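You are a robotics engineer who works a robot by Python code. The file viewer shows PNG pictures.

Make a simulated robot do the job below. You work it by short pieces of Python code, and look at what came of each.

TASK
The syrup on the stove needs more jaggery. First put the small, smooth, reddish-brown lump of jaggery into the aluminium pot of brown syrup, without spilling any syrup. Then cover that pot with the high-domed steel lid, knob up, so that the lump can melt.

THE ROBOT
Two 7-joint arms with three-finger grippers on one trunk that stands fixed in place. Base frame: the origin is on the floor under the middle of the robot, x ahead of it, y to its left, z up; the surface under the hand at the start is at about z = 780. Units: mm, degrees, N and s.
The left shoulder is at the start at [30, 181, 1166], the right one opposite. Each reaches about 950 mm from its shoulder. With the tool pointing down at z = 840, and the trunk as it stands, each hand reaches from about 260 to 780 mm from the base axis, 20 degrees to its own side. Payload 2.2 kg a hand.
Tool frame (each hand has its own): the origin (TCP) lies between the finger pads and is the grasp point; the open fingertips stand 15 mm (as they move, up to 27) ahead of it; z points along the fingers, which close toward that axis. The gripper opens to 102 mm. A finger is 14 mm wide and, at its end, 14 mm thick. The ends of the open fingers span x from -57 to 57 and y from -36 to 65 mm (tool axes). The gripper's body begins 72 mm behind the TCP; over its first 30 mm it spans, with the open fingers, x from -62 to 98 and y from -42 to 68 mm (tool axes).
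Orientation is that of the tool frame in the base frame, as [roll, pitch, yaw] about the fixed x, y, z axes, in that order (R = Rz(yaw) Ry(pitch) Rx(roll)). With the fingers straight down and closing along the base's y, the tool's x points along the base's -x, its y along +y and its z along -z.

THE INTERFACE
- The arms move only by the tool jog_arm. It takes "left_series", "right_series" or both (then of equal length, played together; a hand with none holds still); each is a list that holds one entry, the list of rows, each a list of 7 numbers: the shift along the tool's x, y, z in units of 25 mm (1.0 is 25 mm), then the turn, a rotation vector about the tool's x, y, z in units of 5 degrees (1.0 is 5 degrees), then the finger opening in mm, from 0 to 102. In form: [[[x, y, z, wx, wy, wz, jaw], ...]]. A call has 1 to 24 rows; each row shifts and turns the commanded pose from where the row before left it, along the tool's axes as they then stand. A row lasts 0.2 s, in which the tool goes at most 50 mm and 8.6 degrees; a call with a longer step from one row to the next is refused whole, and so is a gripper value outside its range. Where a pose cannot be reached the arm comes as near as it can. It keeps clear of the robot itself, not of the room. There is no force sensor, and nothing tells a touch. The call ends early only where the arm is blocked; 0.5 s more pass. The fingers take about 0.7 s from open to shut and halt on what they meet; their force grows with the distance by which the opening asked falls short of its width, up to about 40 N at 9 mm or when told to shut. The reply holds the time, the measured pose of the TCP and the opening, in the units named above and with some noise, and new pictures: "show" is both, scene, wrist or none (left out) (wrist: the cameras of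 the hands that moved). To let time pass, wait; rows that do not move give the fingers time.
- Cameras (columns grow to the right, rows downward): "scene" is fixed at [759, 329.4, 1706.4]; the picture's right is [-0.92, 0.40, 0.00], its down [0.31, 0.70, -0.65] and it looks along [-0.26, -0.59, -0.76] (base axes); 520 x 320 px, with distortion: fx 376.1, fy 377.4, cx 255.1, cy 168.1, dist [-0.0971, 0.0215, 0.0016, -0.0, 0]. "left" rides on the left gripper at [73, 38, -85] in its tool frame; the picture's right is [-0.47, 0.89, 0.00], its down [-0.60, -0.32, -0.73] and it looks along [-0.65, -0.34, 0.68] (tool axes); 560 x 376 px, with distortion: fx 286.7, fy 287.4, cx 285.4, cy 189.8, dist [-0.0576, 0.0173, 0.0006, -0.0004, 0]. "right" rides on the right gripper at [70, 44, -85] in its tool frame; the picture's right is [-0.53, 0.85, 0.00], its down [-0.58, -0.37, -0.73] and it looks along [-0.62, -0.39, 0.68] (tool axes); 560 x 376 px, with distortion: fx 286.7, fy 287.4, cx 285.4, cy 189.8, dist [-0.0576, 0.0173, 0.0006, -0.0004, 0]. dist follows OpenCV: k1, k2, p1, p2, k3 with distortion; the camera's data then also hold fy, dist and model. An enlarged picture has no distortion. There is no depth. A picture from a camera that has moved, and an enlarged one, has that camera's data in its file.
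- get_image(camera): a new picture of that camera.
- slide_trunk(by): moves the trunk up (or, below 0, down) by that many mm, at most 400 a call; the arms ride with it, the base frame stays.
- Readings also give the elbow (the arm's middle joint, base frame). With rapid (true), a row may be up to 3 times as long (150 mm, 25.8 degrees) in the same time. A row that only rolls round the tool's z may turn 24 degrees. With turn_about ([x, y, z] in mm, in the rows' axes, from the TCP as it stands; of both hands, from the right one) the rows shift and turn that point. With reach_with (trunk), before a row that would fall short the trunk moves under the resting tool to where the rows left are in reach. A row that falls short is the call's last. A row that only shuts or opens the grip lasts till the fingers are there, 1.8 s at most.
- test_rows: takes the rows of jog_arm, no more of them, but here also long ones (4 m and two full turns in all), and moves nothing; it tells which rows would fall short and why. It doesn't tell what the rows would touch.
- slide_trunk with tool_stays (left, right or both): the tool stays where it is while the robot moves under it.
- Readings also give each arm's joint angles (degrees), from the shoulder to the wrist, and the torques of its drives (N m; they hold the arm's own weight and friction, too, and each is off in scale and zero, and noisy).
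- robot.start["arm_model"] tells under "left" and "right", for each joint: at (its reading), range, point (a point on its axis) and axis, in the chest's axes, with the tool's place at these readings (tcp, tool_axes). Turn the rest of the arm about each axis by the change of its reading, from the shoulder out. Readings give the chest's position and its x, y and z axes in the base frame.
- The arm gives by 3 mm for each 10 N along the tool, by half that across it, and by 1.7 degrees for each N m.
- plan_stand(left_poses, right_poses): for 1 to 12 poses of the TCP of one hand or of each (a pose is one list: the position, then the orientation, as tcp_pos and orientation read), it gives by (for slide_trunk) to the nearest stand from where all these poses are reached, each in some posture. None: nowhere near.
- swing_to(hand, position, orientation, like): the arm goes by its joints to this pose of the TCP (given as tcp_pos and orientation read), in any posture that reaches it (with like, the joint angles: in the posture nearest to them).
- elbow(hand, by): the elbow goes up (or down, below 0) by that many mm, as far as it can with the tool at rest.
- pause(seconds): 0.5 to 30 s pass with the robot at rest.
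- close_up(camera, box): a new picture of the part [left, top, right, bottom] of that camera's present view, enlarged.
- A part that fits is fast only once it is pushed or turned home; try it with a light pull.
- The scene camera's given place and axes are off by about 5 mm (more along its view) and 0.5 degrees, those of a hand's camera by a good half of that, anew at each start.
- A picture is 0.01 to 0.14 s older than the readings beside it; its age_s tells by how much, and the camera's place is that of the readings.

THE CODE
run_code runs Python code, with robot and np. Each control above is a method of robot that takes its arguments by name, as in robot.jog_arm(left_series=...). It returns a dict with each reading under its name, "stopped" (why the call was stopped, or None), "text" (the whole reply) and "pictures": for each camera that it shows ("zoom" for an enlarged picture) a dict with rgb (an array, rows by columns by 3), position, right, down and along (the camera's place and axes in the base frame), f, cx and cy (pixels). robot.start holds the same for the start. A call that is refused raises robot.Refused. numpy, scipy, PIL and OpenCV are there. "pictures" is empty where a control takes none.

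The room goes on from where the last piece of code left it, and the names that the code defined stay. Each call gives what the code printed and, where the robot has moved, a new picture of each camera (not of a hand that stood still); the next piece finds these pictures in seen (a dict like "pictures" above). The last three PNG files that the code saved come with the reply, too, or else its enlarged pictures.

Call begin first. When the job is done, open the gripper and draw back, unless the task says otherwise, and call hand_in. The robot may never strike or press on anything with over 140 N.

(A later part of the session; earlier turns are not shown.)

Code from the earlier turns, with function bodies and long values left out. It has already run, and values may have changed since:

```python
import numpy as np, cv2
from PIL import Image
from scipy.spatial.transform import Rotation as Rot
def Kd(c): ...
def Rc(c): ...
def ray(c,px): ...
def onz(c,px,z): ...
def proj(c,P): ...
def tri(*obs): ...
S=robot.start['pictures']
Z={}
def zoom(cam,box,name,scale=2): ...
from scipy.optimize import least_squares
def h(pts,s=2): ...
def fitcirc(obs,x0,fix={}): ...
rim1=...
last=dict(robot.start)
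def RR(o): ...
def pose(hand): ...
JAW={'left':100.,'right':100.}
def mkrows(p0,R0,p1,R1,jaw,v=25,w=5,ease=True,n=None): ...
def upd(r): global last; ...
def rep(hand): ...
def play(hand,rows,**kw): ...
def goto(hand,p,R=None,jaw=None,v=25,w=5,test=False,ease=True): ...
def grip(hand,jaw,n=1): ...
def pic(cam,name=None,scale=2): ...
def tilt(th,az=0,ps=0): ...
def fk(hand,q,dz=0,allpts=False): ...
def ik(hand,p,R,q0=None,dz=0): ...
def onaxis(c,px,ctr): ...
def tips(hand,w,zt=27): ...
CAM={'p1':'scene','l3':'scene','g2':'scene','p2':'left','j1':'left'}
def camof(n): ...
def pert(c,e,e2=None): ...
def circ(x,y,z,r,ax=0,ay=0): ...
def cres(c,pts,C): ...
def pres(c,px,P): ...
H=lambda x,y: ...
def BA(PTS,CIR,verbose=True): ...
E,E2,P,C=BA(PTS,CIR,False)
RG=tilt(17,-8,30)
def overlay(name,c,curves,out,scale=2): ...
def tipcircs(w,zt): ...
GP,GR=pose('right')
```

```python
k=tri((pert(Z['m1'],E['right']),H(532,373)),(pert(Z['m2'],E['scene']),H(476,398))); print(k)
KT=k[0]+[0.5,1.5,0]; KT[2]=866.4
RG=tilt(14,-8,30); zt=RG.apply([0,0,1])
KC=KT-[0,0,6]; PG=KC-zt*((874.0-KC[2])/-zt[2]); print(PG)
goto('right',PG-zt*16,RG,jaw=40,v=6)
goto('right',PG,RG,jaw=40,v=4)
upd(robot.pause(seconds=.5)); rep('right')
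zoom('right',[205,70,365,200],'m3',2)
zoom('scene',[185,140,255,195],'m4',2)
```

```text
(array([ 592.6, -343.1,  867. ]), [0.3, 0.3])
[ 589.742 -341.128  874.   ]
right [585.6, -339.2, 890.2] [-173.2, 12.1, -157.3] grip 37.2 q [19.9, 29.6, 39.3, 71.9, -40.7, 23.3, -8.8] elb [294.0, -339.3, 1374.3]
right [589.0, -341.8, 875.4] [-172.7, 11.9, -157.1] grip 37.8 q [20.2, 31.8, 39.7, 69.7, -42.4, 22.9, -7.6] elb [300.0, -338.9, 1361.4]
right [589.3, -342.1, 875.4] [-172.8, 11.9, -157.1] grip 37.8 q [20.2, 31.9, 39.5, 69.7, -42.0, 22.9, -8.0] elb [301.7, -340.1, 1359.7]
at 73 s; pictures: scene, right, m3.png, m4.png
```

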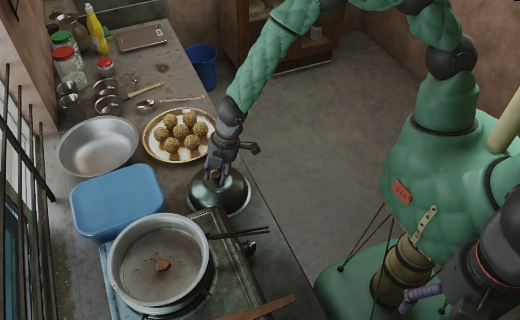

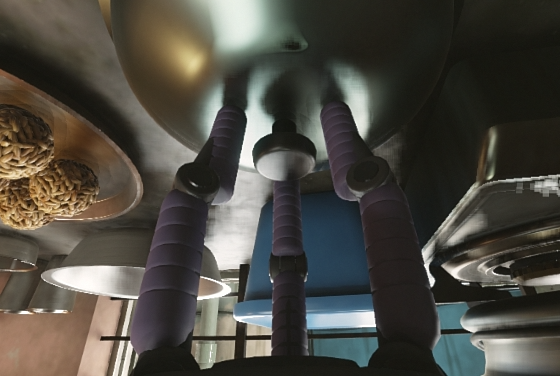

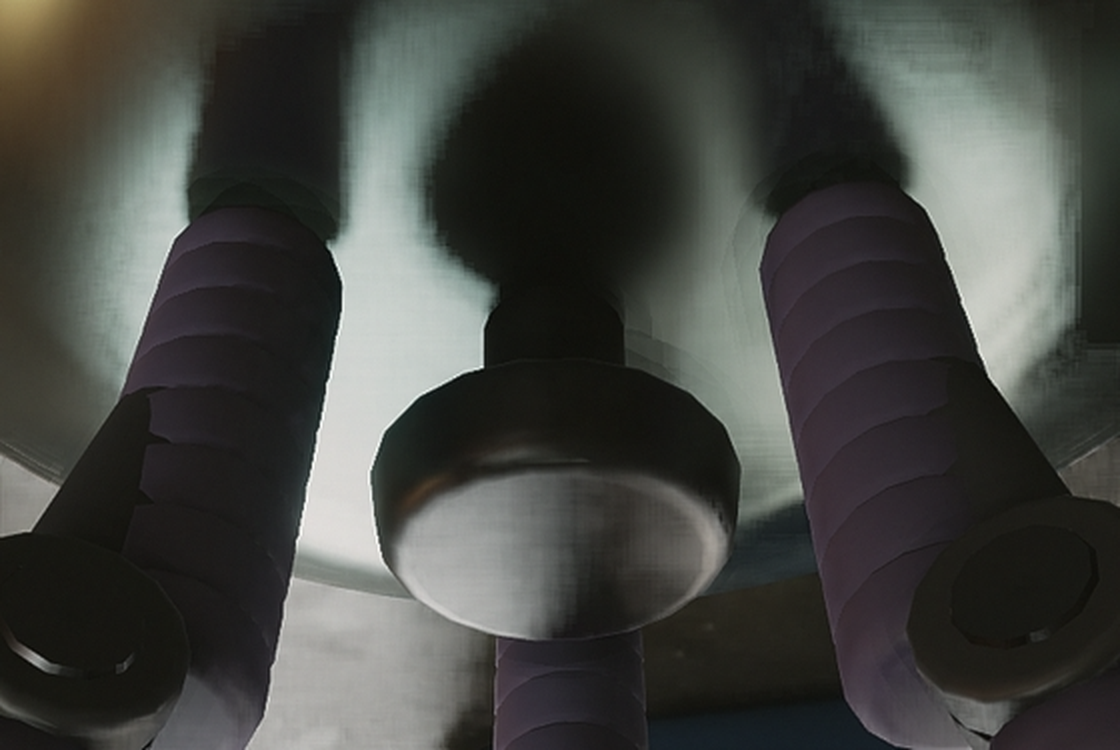

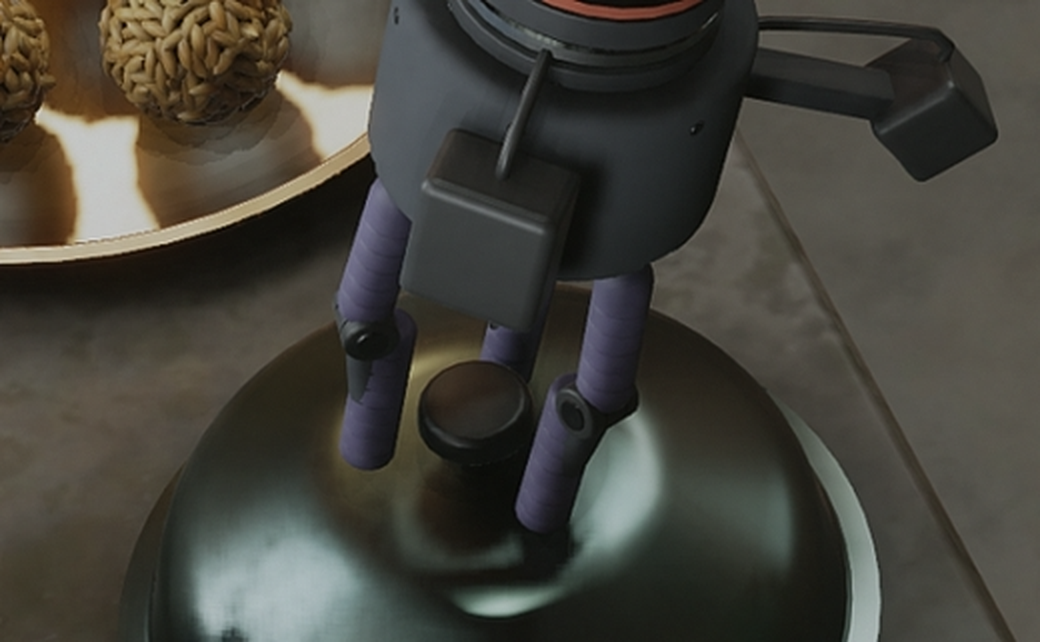

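```python
def nudge(d,jaw=None,n=2,hand='right'):
    p,R=pose(hand)
    if jaw is not None: JAW[hand]=float(jaw)
    play(hand,mkrows(p,R,p+np.array(d,float),R,JAW[hand],n=n)); rep(hand)
def strip(names,out,box=None):
    ims=[Z[n]['rgb'] if box is None else Z[n]['rgb'][box[1]:box[3],box[0]:box[2]] for n in names]
    while len(ims)%2: ims.append(np.zeros_like(ims[0]))
    Image.fromarray(np.vstack([np.hstack(ims[i:i+2]) for i in range(0,len(ims),2)])).save(out)
def zq(cam,box,name):
    Z[name]=robot.close_up(camera=cam,box=box)['pictures']['zoom']
BX=[215,80,355,200]
nudge([-1,0,-0.8],33)
JAW['right']=22.
play('right',[[0,0,0,0,0,0,j] for j in (29,25,22,22,22)]); rep('right'); t0=last['right_joint torques']
zq('right',BX,'n0'); zq('scene',[175,145,265,220],'o0')
nudge([0,0,3]); zq('right',BX,'n1'); zq('scene',[175,145,265,220],'o1')
nudge([0,0,3]); zq('right',BX,'n2'); zq('scene',[175,145,265,220],'o2')
upd(robot.pause(seconds=2)); rep('right'); zq('right',BX,'n3'); zq('scene',[175,145,265,220],'o3')
print(t0,last['right_joint torques'])
strip(['n0','n1','n2','n3'],'a.png'); strip(['o0','o1','o2','o3'],'b.png')
```

```text
right [589.1, -342.0, 876.1] [-173.1, 12.0, -157.1] grip 31.7 q [20.3, 32.1, 39.1, 69.8, -41.4, 23.0, -8.6] elb [301.7, -340.1, 1359.7]
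right [589.5, -341.8, 875.9] [-172.7, 12.1, -157.2] grip 25.5 q [20.3, 32.0, 39.4, 69.7, -41.9, 22.8, -8.1] elb [301.7, -340.1, 1359.7]
right [588.8, -342.0, 875.9] [-172.7, 12.2, -157.1] grip 25.5 q [20.3, 31.7, 39.7, 69.9, -42.1, 22.6, -8.0] elb [299.5, -337.2, 1361.4]
right [588.0, -341.8, 878.9] [-172.9, 12.0, -157.2] grip 25.5 q [20.2, 31.3, 39.5, 70.3, -41.8, 22.9, -8.2] elb [297.3, -338.8, 1361.7]
right [588.1, -341.8, 878.9] [-172.9, 12.0, -157.2] grip 25.5 q [20.2, 31.3, 39.5, 70.3, -41.8, 22.9, -8.2] elb [297.3, -338.8, 1361.7]
[-5.77, -19.94, -13.48, -4.11, -0.08, -0.45, -0.06] [-6.55, -22.79, -15.38, -5.17, -0.12, -0.54, -0.08]
at 80 s; pictures: scene, right, a.png, b.png
```

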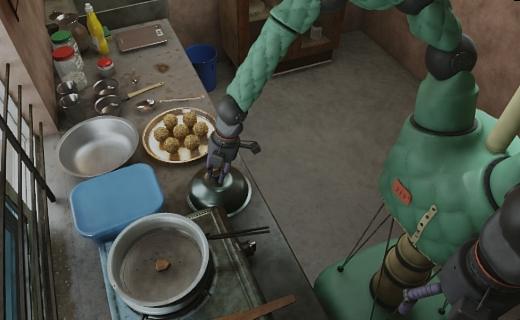

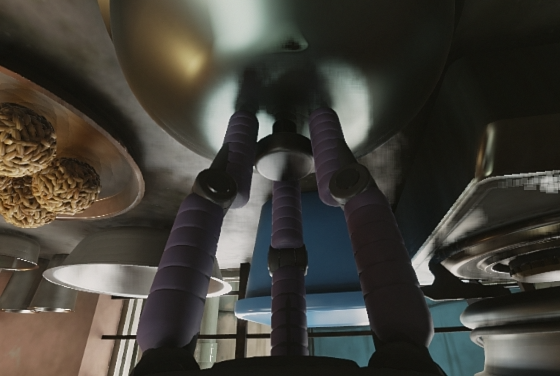

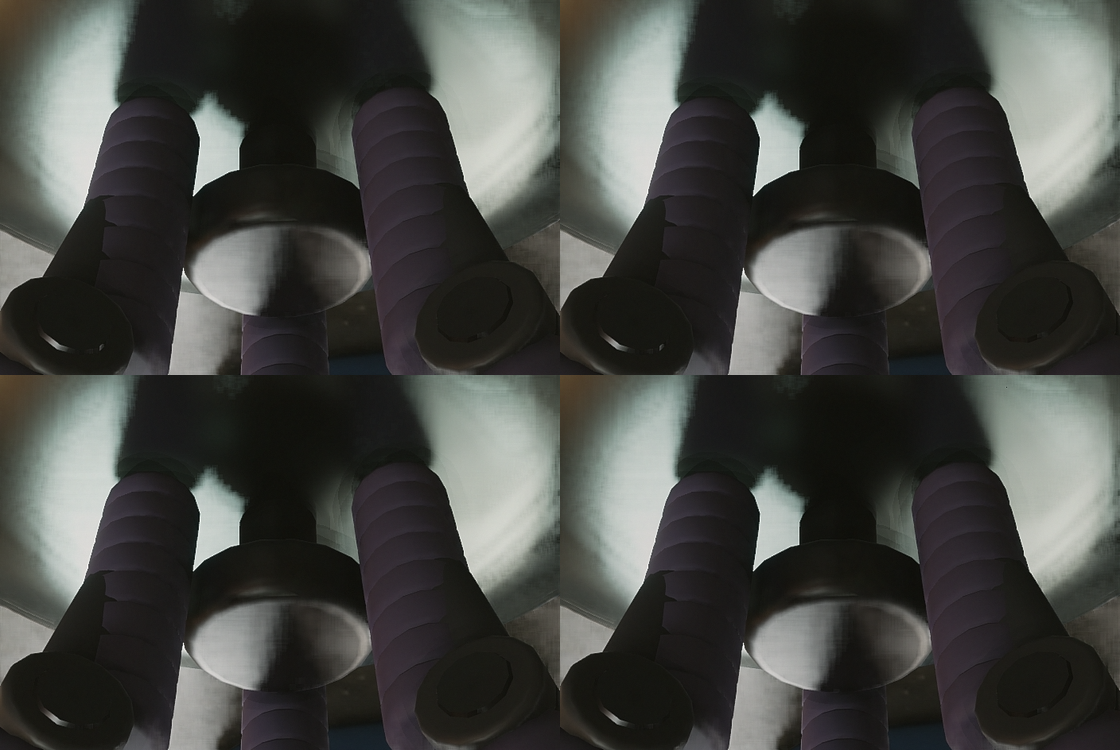

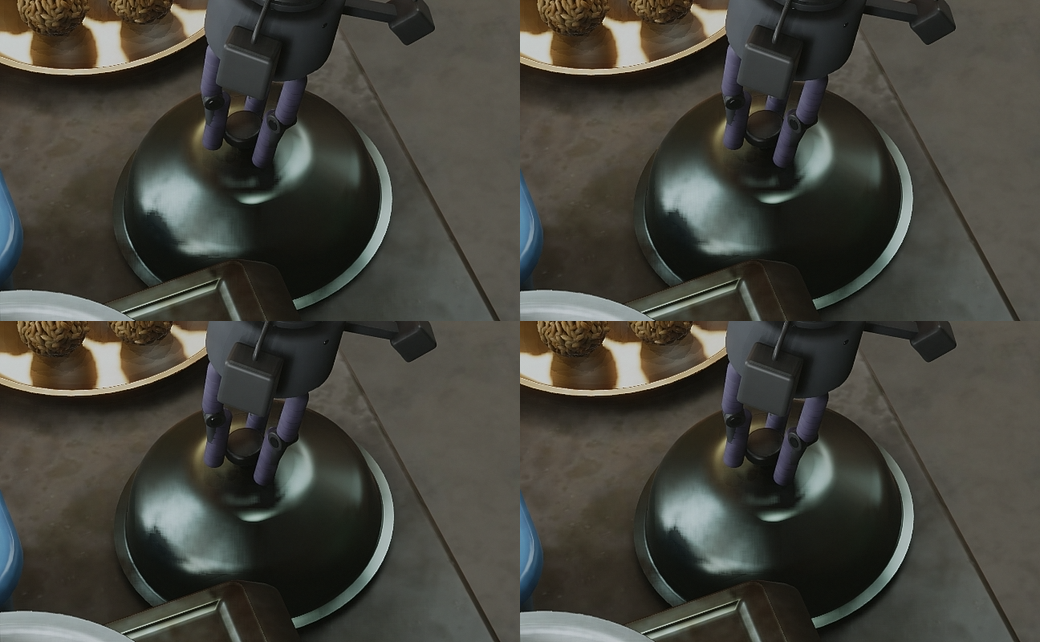

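```python
nudge([0,0,5],n=3); zq('right',BX,'n1'); zq('scene',[175,145,265,220],'o1')
upd(robot.pause(seconds=4)); rep('right'); zq('right',BX,'n2'); zq('scene',[175,145,265,220],'o2')
if last['right_grip_width']>20: nudge([0,0,5],n=2)
upd(robot.pause(seconds=4)); rep('right'); zq('right',BX,'n3'); zq('scene',[175,145,265,220],'o3')
print(t0,last['right_joint torques'])
strip(['n0','n1','n2','n3'],'a.png'); strip(['o0','o1','o2','o3'],'b.png')
```

```text
right [588.4, -341.7, 884.0] [-172.9, 12.0, -157.2] grip 25.5 q [20.1, 30.9, 39.3, 70.6, -41.4, 23.2, -8.4] elb [299.1, -337.3, 1365.0]
right [588.4, -341.8, 884.0] [-172.9, 12.0, -157.2] grip 25.5 q [20.1, 30.9, 39.3, 70.6, -41.4, 23.2, -8.4] elb [299.1, -337.3, 1365.0]
right [587.7, -342.2, 890.3] [-172.9, 12.0, -157.2] grip 25.5 q [19.9, 30.2, 39.0, 71.2, -40.9, 23.6, -8.9] elb [293.8, -338.1, 1370.8]
right [587.8, -342.1, 890.5] [-172.9, 12.0, -157.2] grip 25.5 q [19.9, 30.2, 39.0, 71.2, -40.9, 23.6, -8.9] elb [293.8, -338.1, 1370.8]
[-5.77, -19.94, -13.48, -4.11, -0.08, -0.45, -0.06] [-6.74, -22.57, -15.38, -5.38, -0.17, -0.53, -0.06]
at 90 s; pictures: scene, right, a.png, b.png
```

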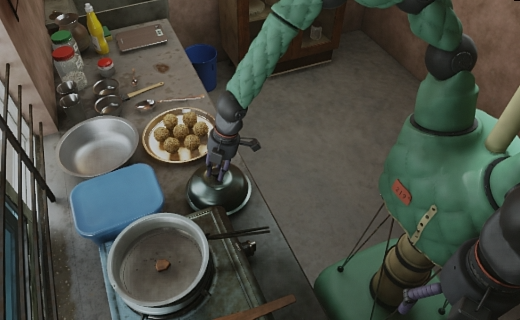

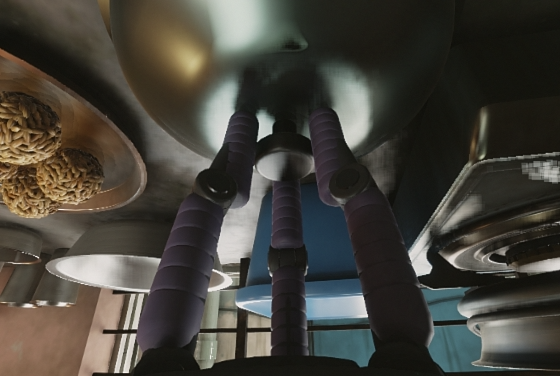

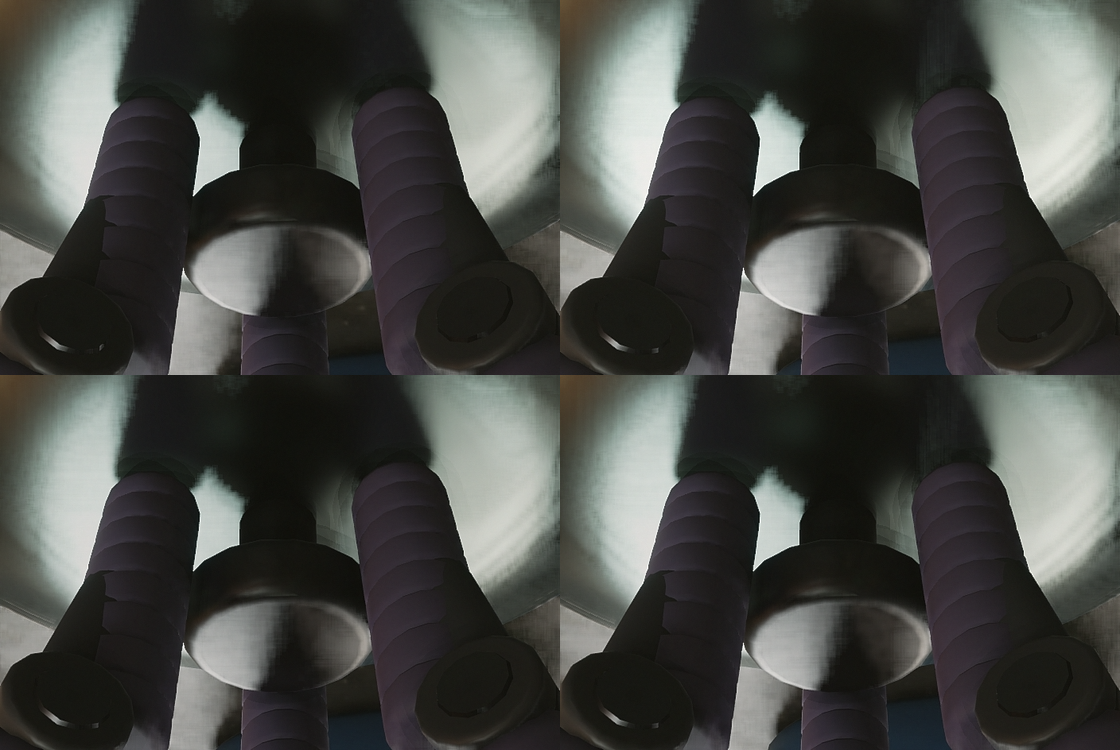

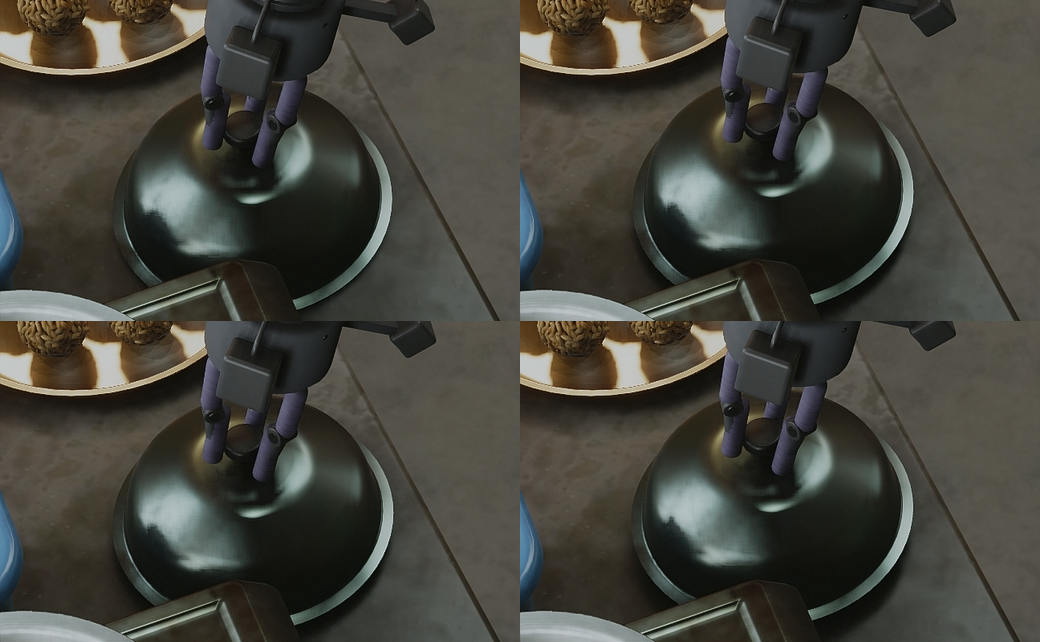

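```python
RLft=tilt(32,-66,28)
camoff=np.array([73,38,-85.])
pl=np.array([650,260,1085.])-RLft.apply(camoff); print(pl,RLft.apply([-0.65,-0.34,0.68]))
print(ik('left',pl,RLft)); goto('left',pl,RLft,test=True)
q,_=ik('left',pl,RLft); print(np.round(fk('left',q,allpts=True)[2]))
print('plate',tri((seen['left'] if 'left' in seen else S['left'],(364,203)),(S['left'],(492,124))))
```

```text
[ 697.364  155.387 1056.526] [ 0.404 -0.895 -0.188]
(array([  6.,  45.,  10.,  67.,  15.,  47., -56.]), 0.0)
every row is in reach
[[  31.  124. 1066.]
 [  31.  182. 1223.]
 [ 163.  240. 1343.]
 [ 337.  284. 1408.]
 [ 450.  286. 1379.]
 [ 649.  263. 1255.]
 [ 664.  228. 1196.]]
plate (array([751.3, 263.2, 984.5]), [3.5, 3.5])
at 90 s; pictures: scene
```

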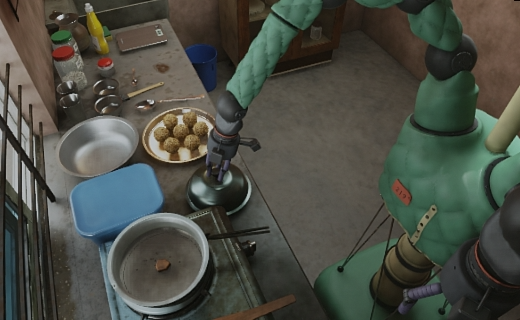

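```python
RLft=tilt(28,-66,28); pl=np.array([650,260,1120.])-RLft.apply(camoff); print(pl)
goto('left',pl,RLft,v=20,w=4)
rep('right')
pic('left','e1')
zq('right',BX,'n1'); print(np.abs(Z['n1']['rgb'].astype(int)-Z['n3']['rgb'])[160:320,190:370].mean())
```

```text
[ 696.442  157.457 1083.585]
left [699.0, 155.8, 1083.7] [-166.0, 24.5, 145.1] grip 99.7 q [4.3, 43.8, 8.1, 67.0, 8.6, 50.5, -49.2] elb [329.5, 279.6, 1426.0]
right [587.8, -342.3, 890.4] [-172.9, 12.0, -157.2] grip 25.5 q [19.9, 30.0, 39.1, 71.4, -41.0, 23.5, -8.8] elb [294.2, -334.3, 1373.4]
3.7477199074074075
at 95 s; pictures: scene, left, e1.png
```

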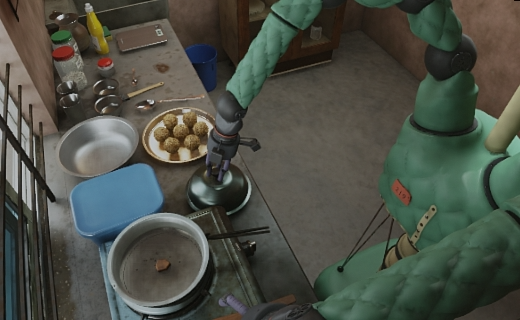

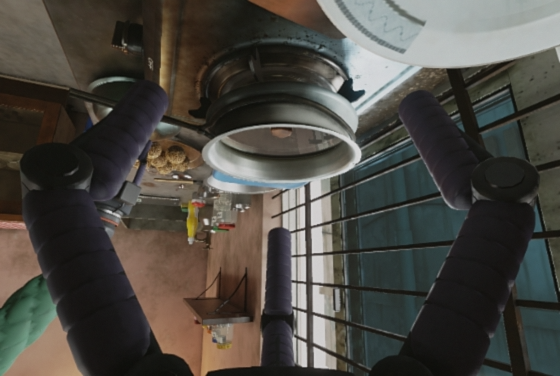

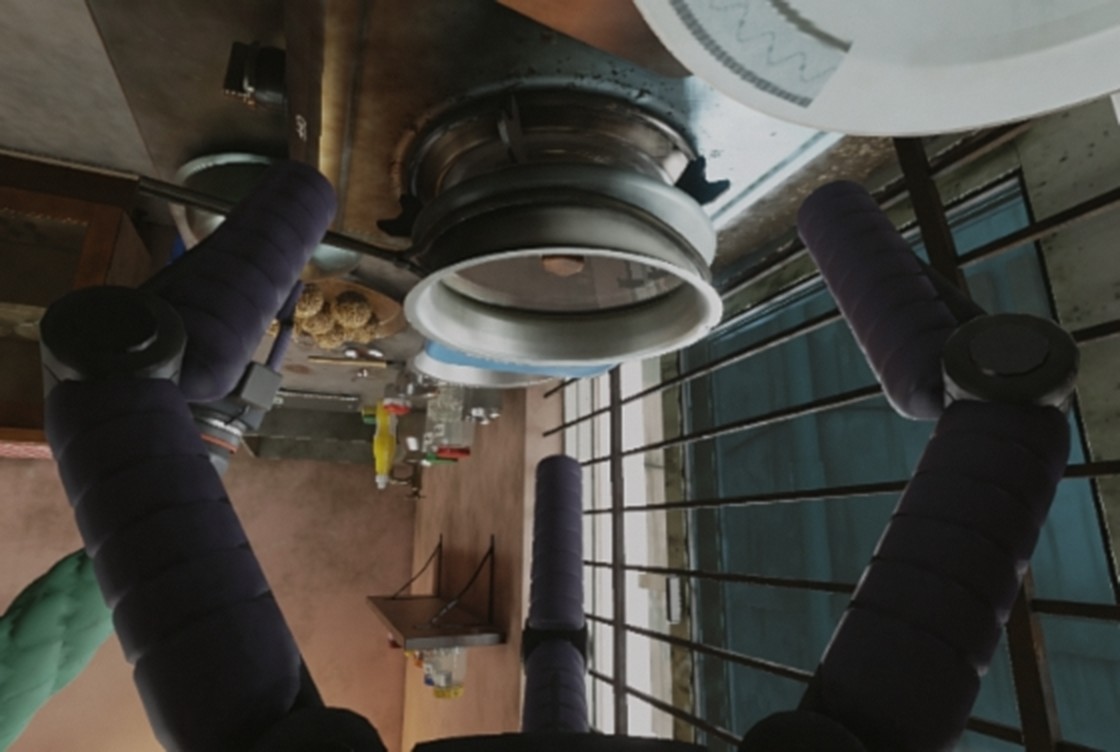

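```python
GP=np.array([589.5,-341.8,875.9]); GR=RR([-172.8,12.05,-157.2])
upd(robot.slide_trunk(by=50,tool_stays='left')); rep('right'); rep('left'); print(last['chest position'])
zq('right',BX,'n1')
zoom('left',[185,100,380,230],'e2'); CAM['e2']='left'
zoom('scene',[170,130,270,210],'o4'); CAM['o4']='scene'
strip(['n0','n1'],'a.png')
```

```text
right [588.6, -343.1, 938.4] [-172.9, 12.0, -157.2] grip 25.5 q [20.0, 29.6, 40.4, 70.3, -40.8, 23.5, -9.1] elb [292.3, -337.5, 1420.1]
left [698.2, 157.2, 1082.1] [-166.0, 24.5, 145.1] grip 99.7 q [6.0, 46.9, 9.9, 66.8, 9.6, 46.2, -52.0] elb [342.2, 280.9, 1447.2]
[5.3, -1.8, 1272.0]
at 96 s; pictures: scene, right, e2.png, o4.png, a.png
```

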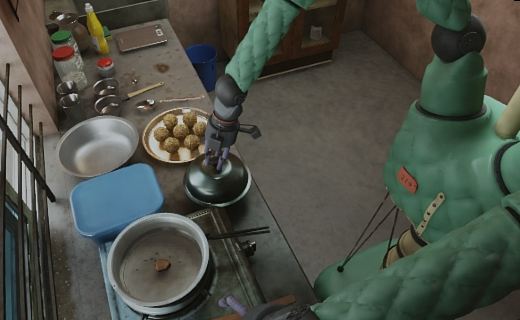

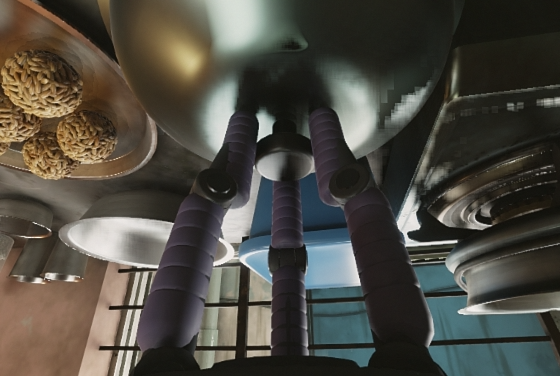

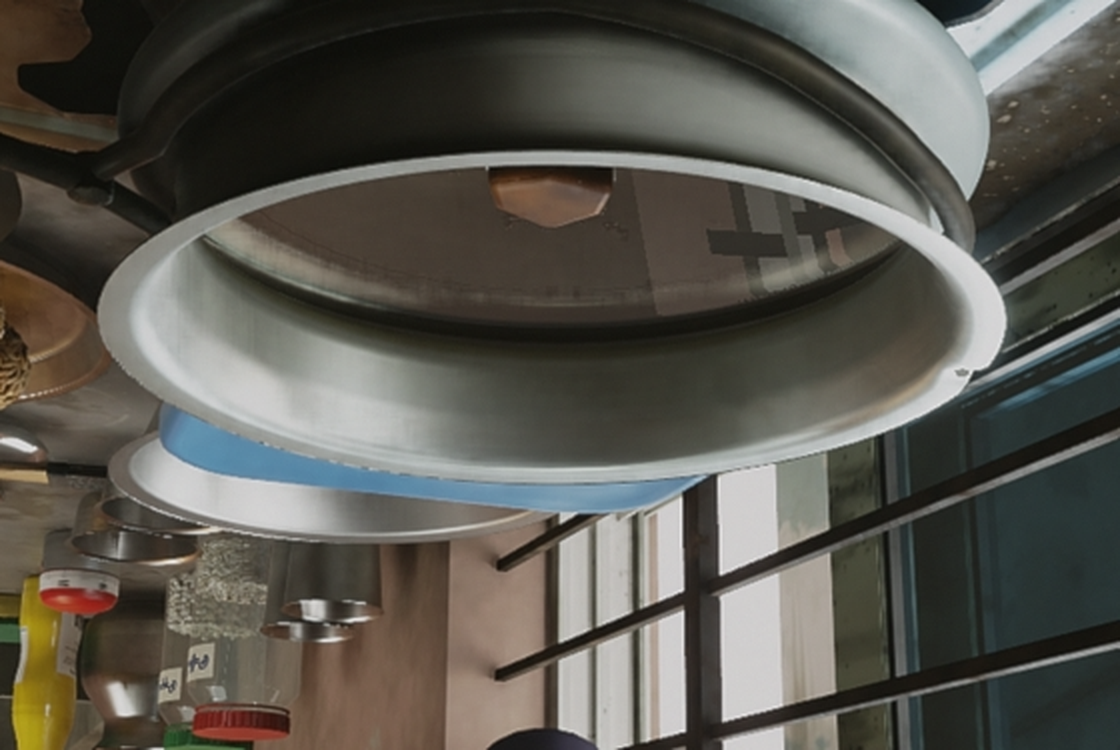

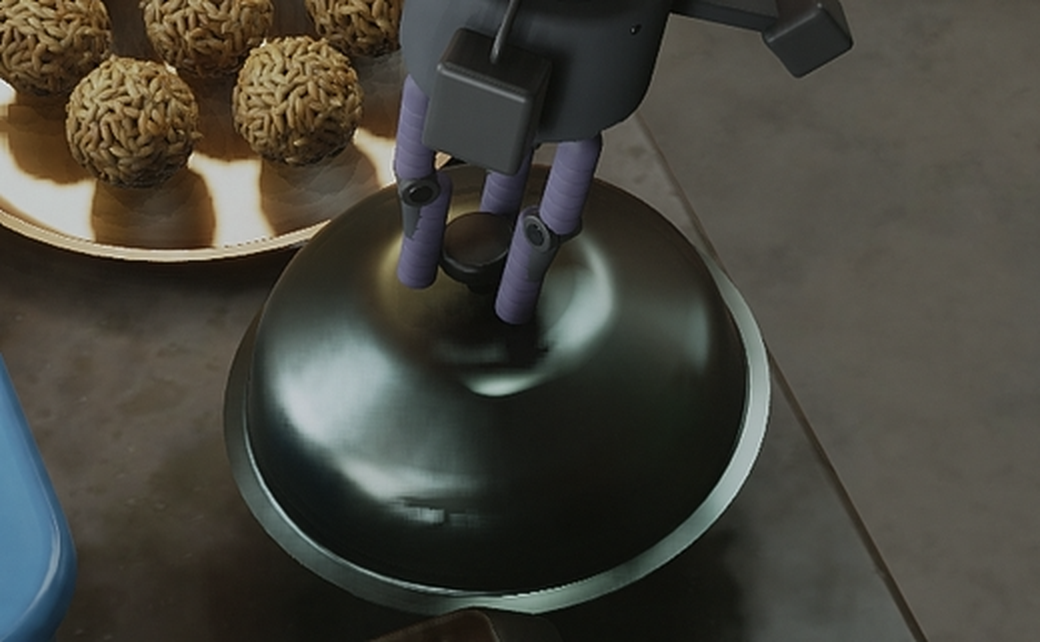

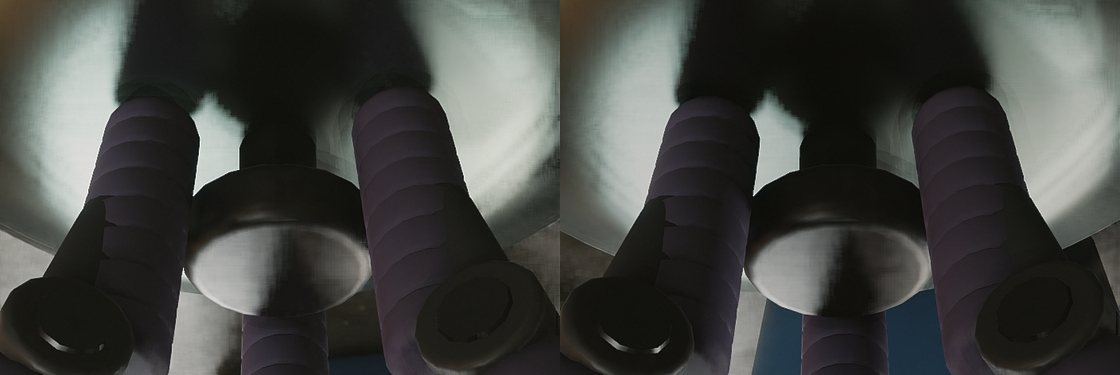

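```python
def smooth(p,R,n):
    p0,R0=pose('right'); play('right',mkrows(p0,R0,np.array(p,float),R,JAW['right'],n=n)); rep('right')
    assert last['right_grip_width']>22
LO=GR.inv().apply(np.array([592.0,-341.8,781.0])-GP)   # lid rim centre in tool frame
RF=Rot.from_euler('z',14,degrees=True)*GR
PF=np.array([806.3,-96.1,971])-RF.apply(LO); print(PF)
smooth([590,-342,1105],GR,20)
goto('right',PF+[0,0,25],RF,test=True)
smooth([700,-215,1105],Rot.from_euler('z',7,degrees=True)*GR,18)
zq('right',BX,'n1'); strip(['n0','n1'],'a.png')
goto('right',PF+[0,0,25],RF,test=True)
```

```text
[ 803.874  -96.705 1065.9  ]
right [589.5, -339.8, 1104.7] [-172.9, 12.0, -157.2] grip 25.5 q [13.7, 15.5, 32.1, 78.6, -29.0, 37.8, -17.6] elb [238.2, -325.4, 1518.2]
every row is in reach
right [701.8, -215.9, 1105.7] [-172.4, 12.0, -149.9] grip 25.5 q [0.9, 36.2, 25.1, 59.3, -27.5, 47.2, -15.9] elb [323.9, -257.2, 1466.1]
every row is in reach
at 105 s; pictures: scene, right, a.png
```

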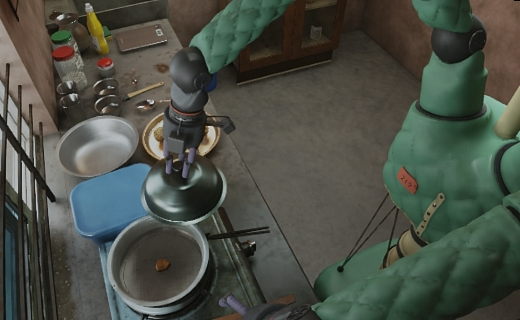

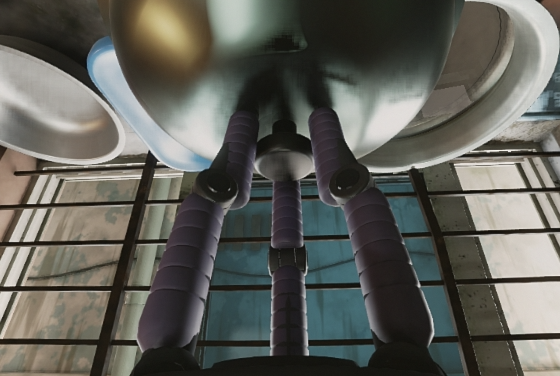

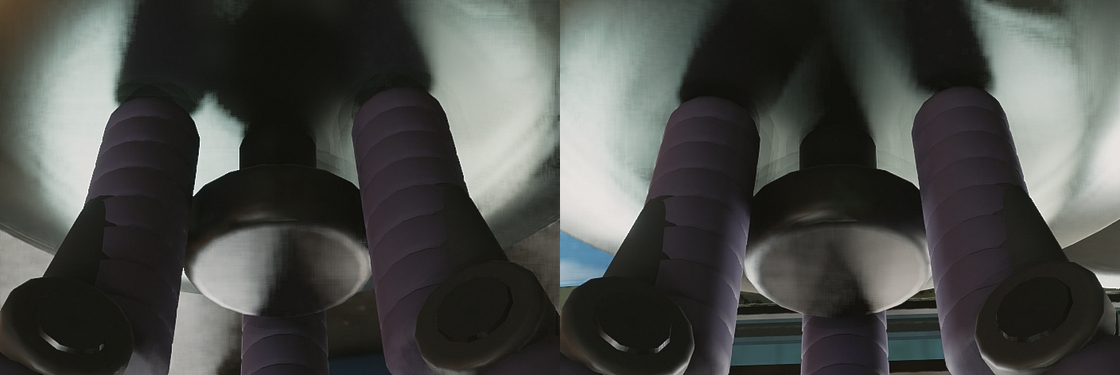

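```python
smooth(PF+[-2,0,22],RF,24)
upd(robot.pause(seconds=.6)); rep('right')
zoom('left',[185,100,380,230],'e3'); CAM['e3']='left'
zoom('scene',[95,200,235,320],'o5'); CAM['o5']='scene'
```

```text
right [804.3, -94.5, 1088.7] [-172.9, 11.7, -143.5] grip 25.5 q [-7.2, 77.2, 1.3, 22.9, -21.7, 67.9, -24.5] elb [402.7, -149.6, 1326.7]
right [804.3, -94.7, 1089.0] [-172.9, 11.7, -143.5] grip 25.5 q [-7.2, 77.2, 1.3, 22.9, -21.7, 67.9, -24.5] elb [402.7, -149.6, 1326.7]
at 111 s; pictures: scene, right, e3.png, o5.png
```

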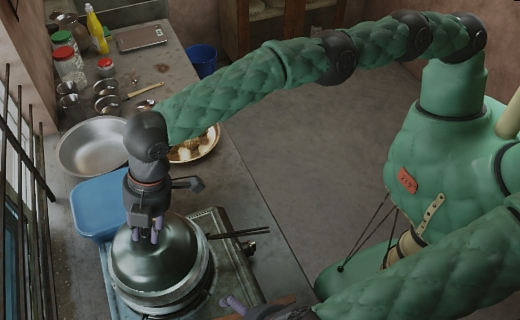

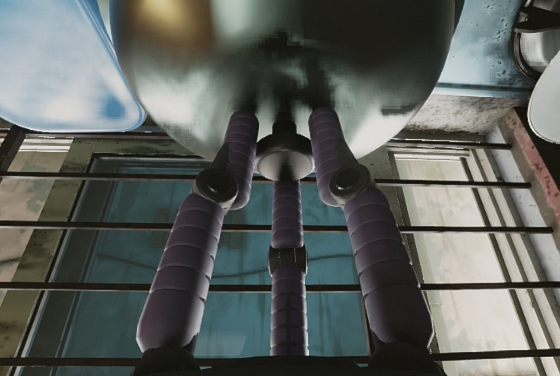

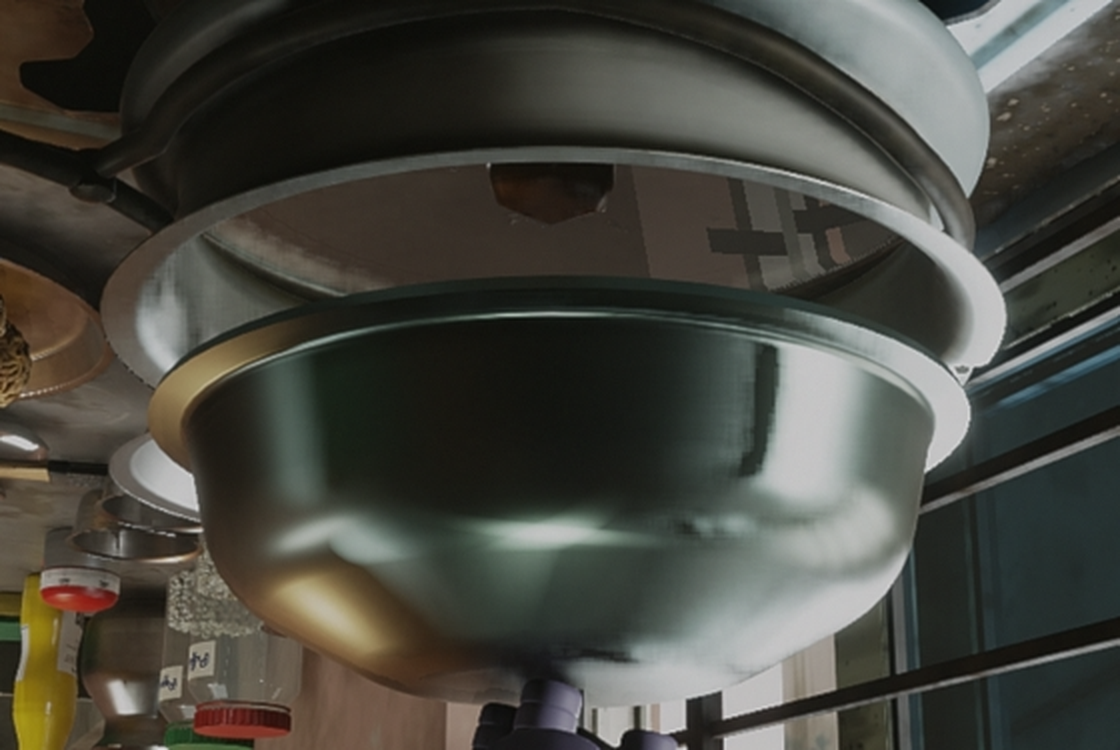

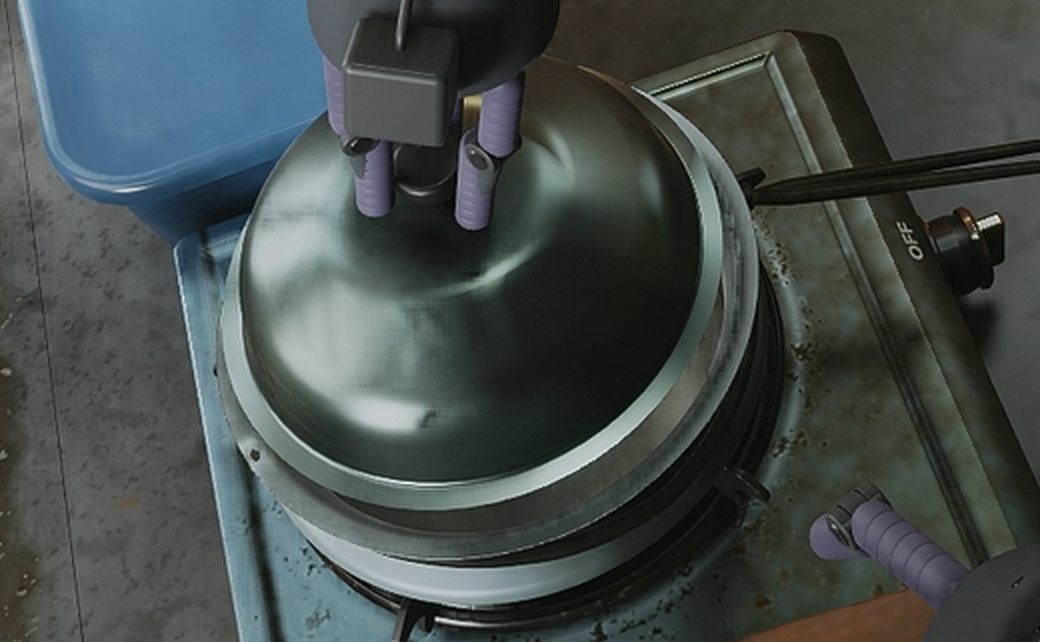

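```python
def fit3(obs,x0,r=None,wt=0.01):
    def f(x):
        cc=circ(*x); o=[]
        for c,pts in obs: o+=cres(c,pts,cc)
        o+=[x[4]/wt,x[5]/wt]
        if r: o.append((x[3]-r)*2)
        return np.array(o)
    s=least_squares(f,np.r_[x0,0,0].astype(float)); return s.x.round(3),np.abs(s.fun).max().round(2)
ce=pert(Z['e3'],E['left']); cs=pert(Z['o5'],E['scene'])
pe=h([(100,315),(125,262),(200,211),(330,169),(550,147),(750,165),(880,203),(970,256),(1005,322),(985,364),(130,364)])
le=h([(148,415),(175,367),(240,328),(370,292),(560,275),(720,286),(850,319),(930,358),(971,415),(950,453),(170,456)])
ls=h([(222,320),(233,262),(235,385),(275,448),(340,492),(430,510),(520,497),(600,457),(665,395),(710,310),(722,240),(705,165),(660,105)])
pot=fit3([(ce,pe),(cs,rim1)],[806,-96,971,110]); lid=fit3([(ce,le),(cs,ls)],[806,-96,993,100],wt=.05)
print(pot);print(lid); print('offset',lid[0][:3]-pot[0][:3])
p,R=pose('right'); print('kinematic lid',p+R.apply(LO), (R*GR.inv()).apply([0,0,1]))
cur=[(circ(*pot[0]),(255,0,0)),(circ(*lid[0]),(0,255,0))]
overlay('e3',ce,cur,'a.png'); overlay('o5',cs,cur,'b.png')
```

```text
(array([806.469, -98.133, 967.157, 110.972,  -0.001,  -0.001]), np.float64(2.09))
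(array([808.077, -98.906, 990.502, 100.13 ,   0.004,  -0.026]), np.float64(2.65))
offset [ 1.608 -0.773 23.345]
kinematic lid [806.166 -94.322 994.086] [0.006 0.002 1.   ]
at 111 s; pictures: a.png, b.png
```

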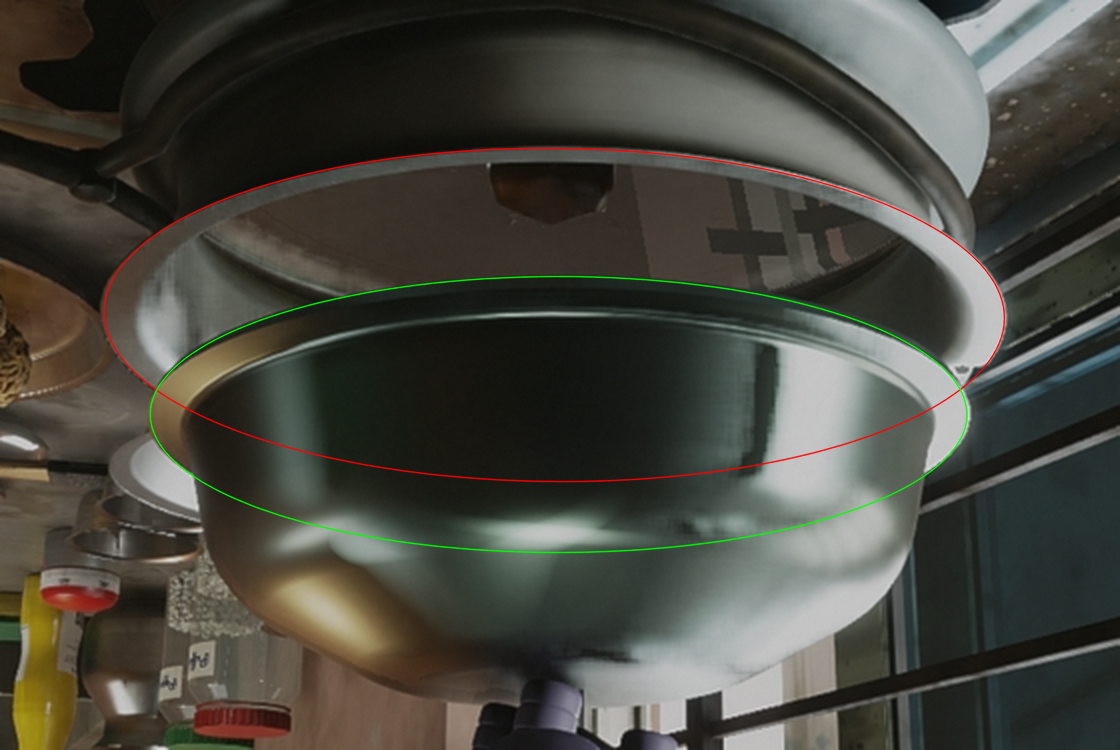

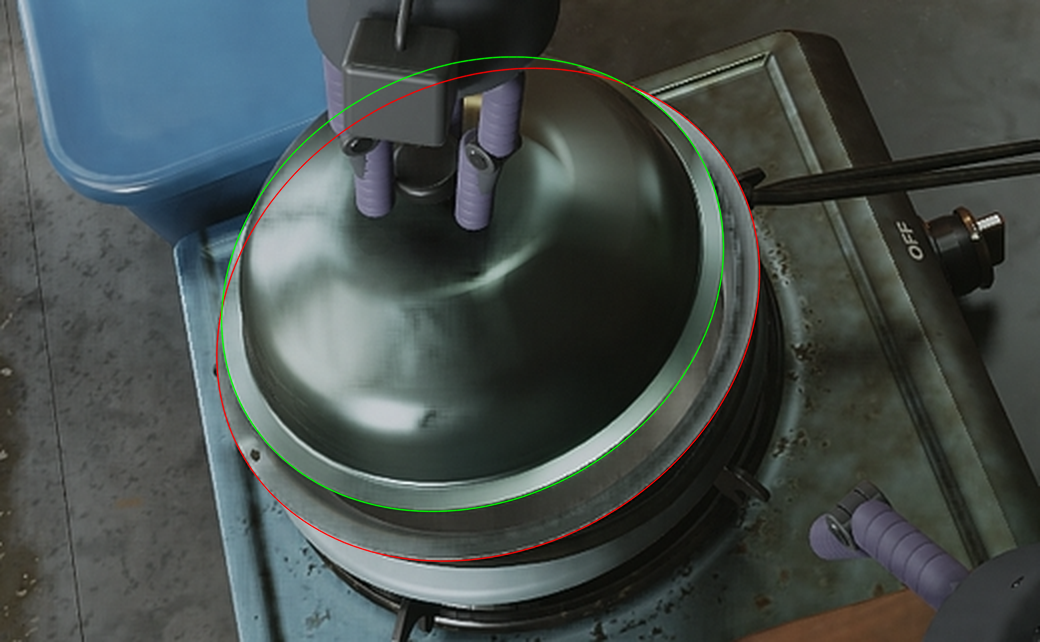

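```python
p,R=pose('right'); TP=p+[-1.5,0,0]
smooth(TP+[0,0,-18],RF,10)
upd(robot.pause(seconds=.6)); rep('right'); print(last['right_joint torques'])
zoom('left',[185,100,380,230],'e4'); CAM['e4']='left'
zoom('scene',[95,200,235,320],'o6'); CAM['o6']='scene'
```

```text
right [798.2, -95.9, 1070.5] [-172.7, 12.3, -143.0] grip 25.5 q [-6.6, 72.3, 6.6, 27.6, -22.2, 62.4, -23.6] elb [398.2, -159.5, 1342.3]
right [798.4, -95.9, 1070.5] [-172.7, 12.3, -143.0] grip 25.5 q [-6.6, 72.4, 6.5, 27.6, -22.2, 62.4, -23.6] elb [398.2, -159.5, 1342.3]
[-9.83, -30.02, -18.66, -8.55, -0.1, -0.56, -0.09]
at 115 s; pictures: scene, right, e4.png, o6.png
```

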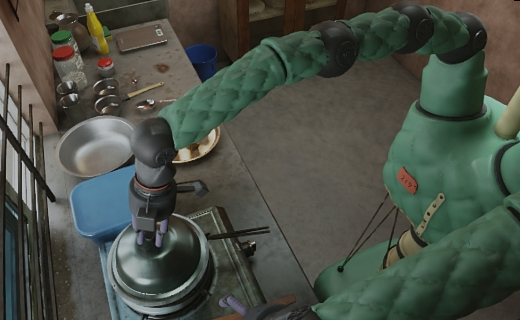

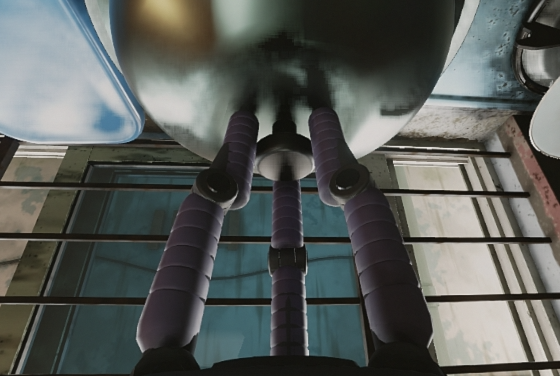

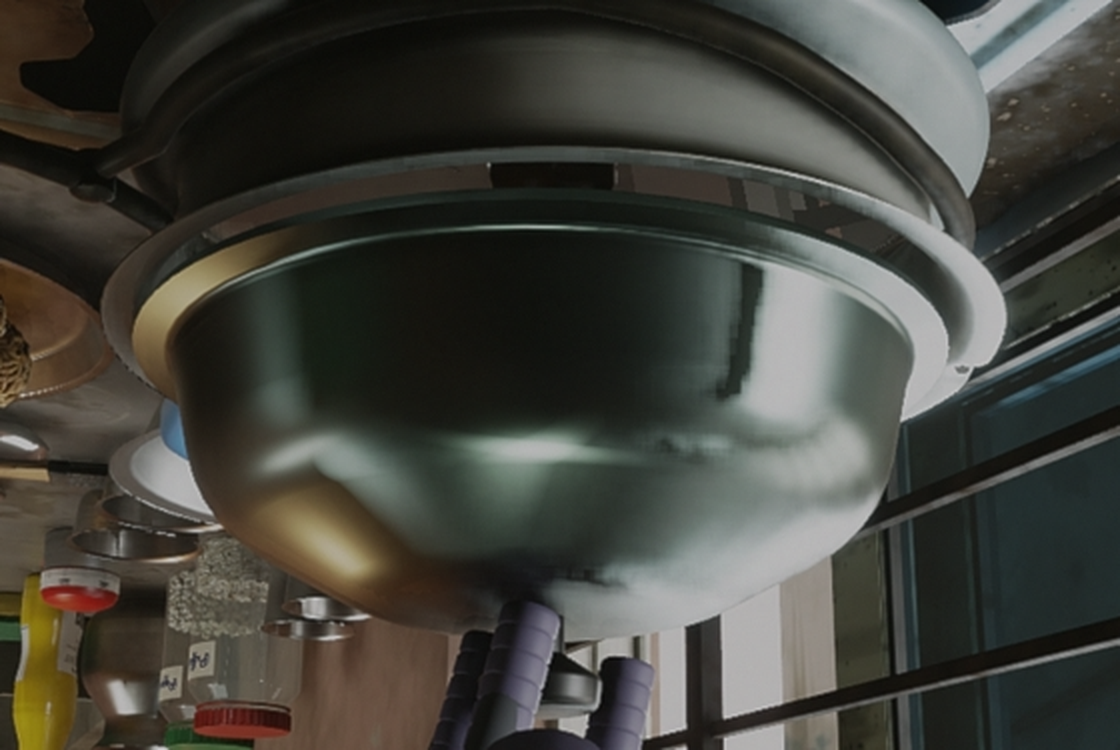

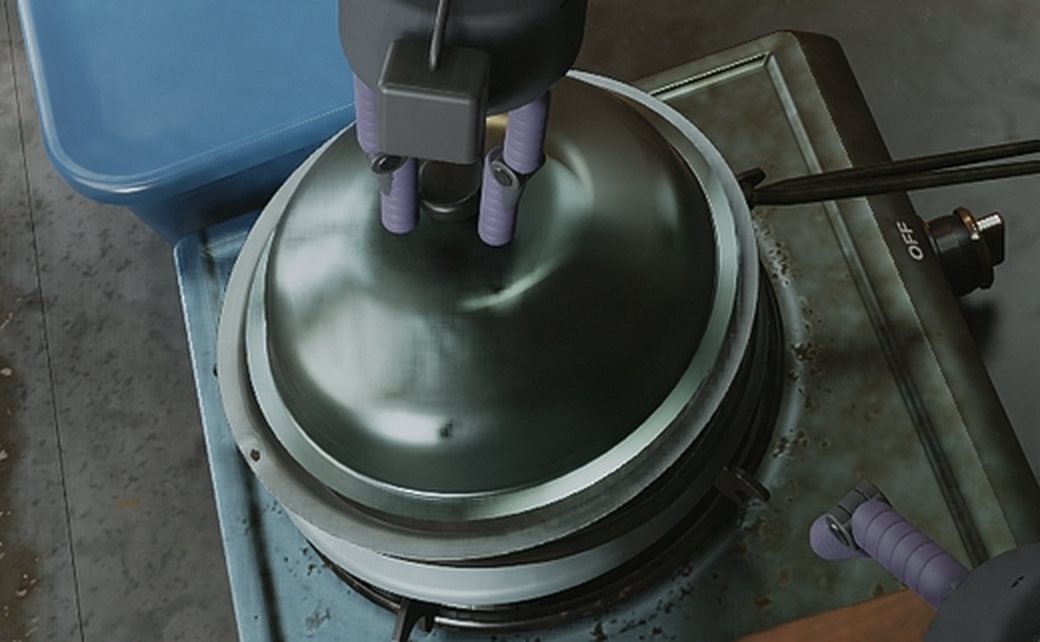

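```python
ce=pert(Z['e4'],E['left'])
le=h([(132,340),(160,287),(230,241),(370,202),(545,187),(700,198),(830,231),(915,280),(949,345),(925,396),(155,385)])
ls=h([(245,335),(255,268),(258,400),(300,465),(365,505),(450,521),(540,507),(620,466),(685,402),(727,320),(738,250),(722,180),(680,122)])
pot=fit3([(ce,pe),(cs,rim1)],[806,-96,971,110]); lid=fit3([(ce,le),(cs,ls)],[806,-96,975,100],wt=.05)
print(pot);print(lid); print('offset',lid[0][:3]-pot[0][:3])
lid2=fit3([(ce,le),(cs,ls)],[806,-96,975,100],wt=.001); print(lid2,lid2[0][:3]-pot[0][:3])
p,R=pose('right'); print('kinematic lid',p+R.apply(LO), (R*GR.inv()).apply([0,0,1]))
cur=[(circ(*pot[0]),(255,0,0)),(circ(*lid[0]),(0,255,0))]
overlay('e4',ce,cur,'a.png'); overlay('o6',cs,cur,'b.png')
```

```text
(array([806.494, -98.139, 967.123, 110.977,  -0.001,  -0.   ]), np.float64(2.07))
(array([ 804.204, -100.855,  971.744,  100.981,    0.   ,   -0.025]), np.float64(2.04))
offset [-2.29  -2.716  4.621]
(array([ 804.395, -101.235,  970.102,  101.531,   -0.001,   -0.001]), np.float64(2.93)) [-2.099 -3.096  2.979]
kinematic lid [801.252 -95.168 975.613] [-0.005 -0.001  1.   ]
at 115 s; pictures: a.png, b.png
```

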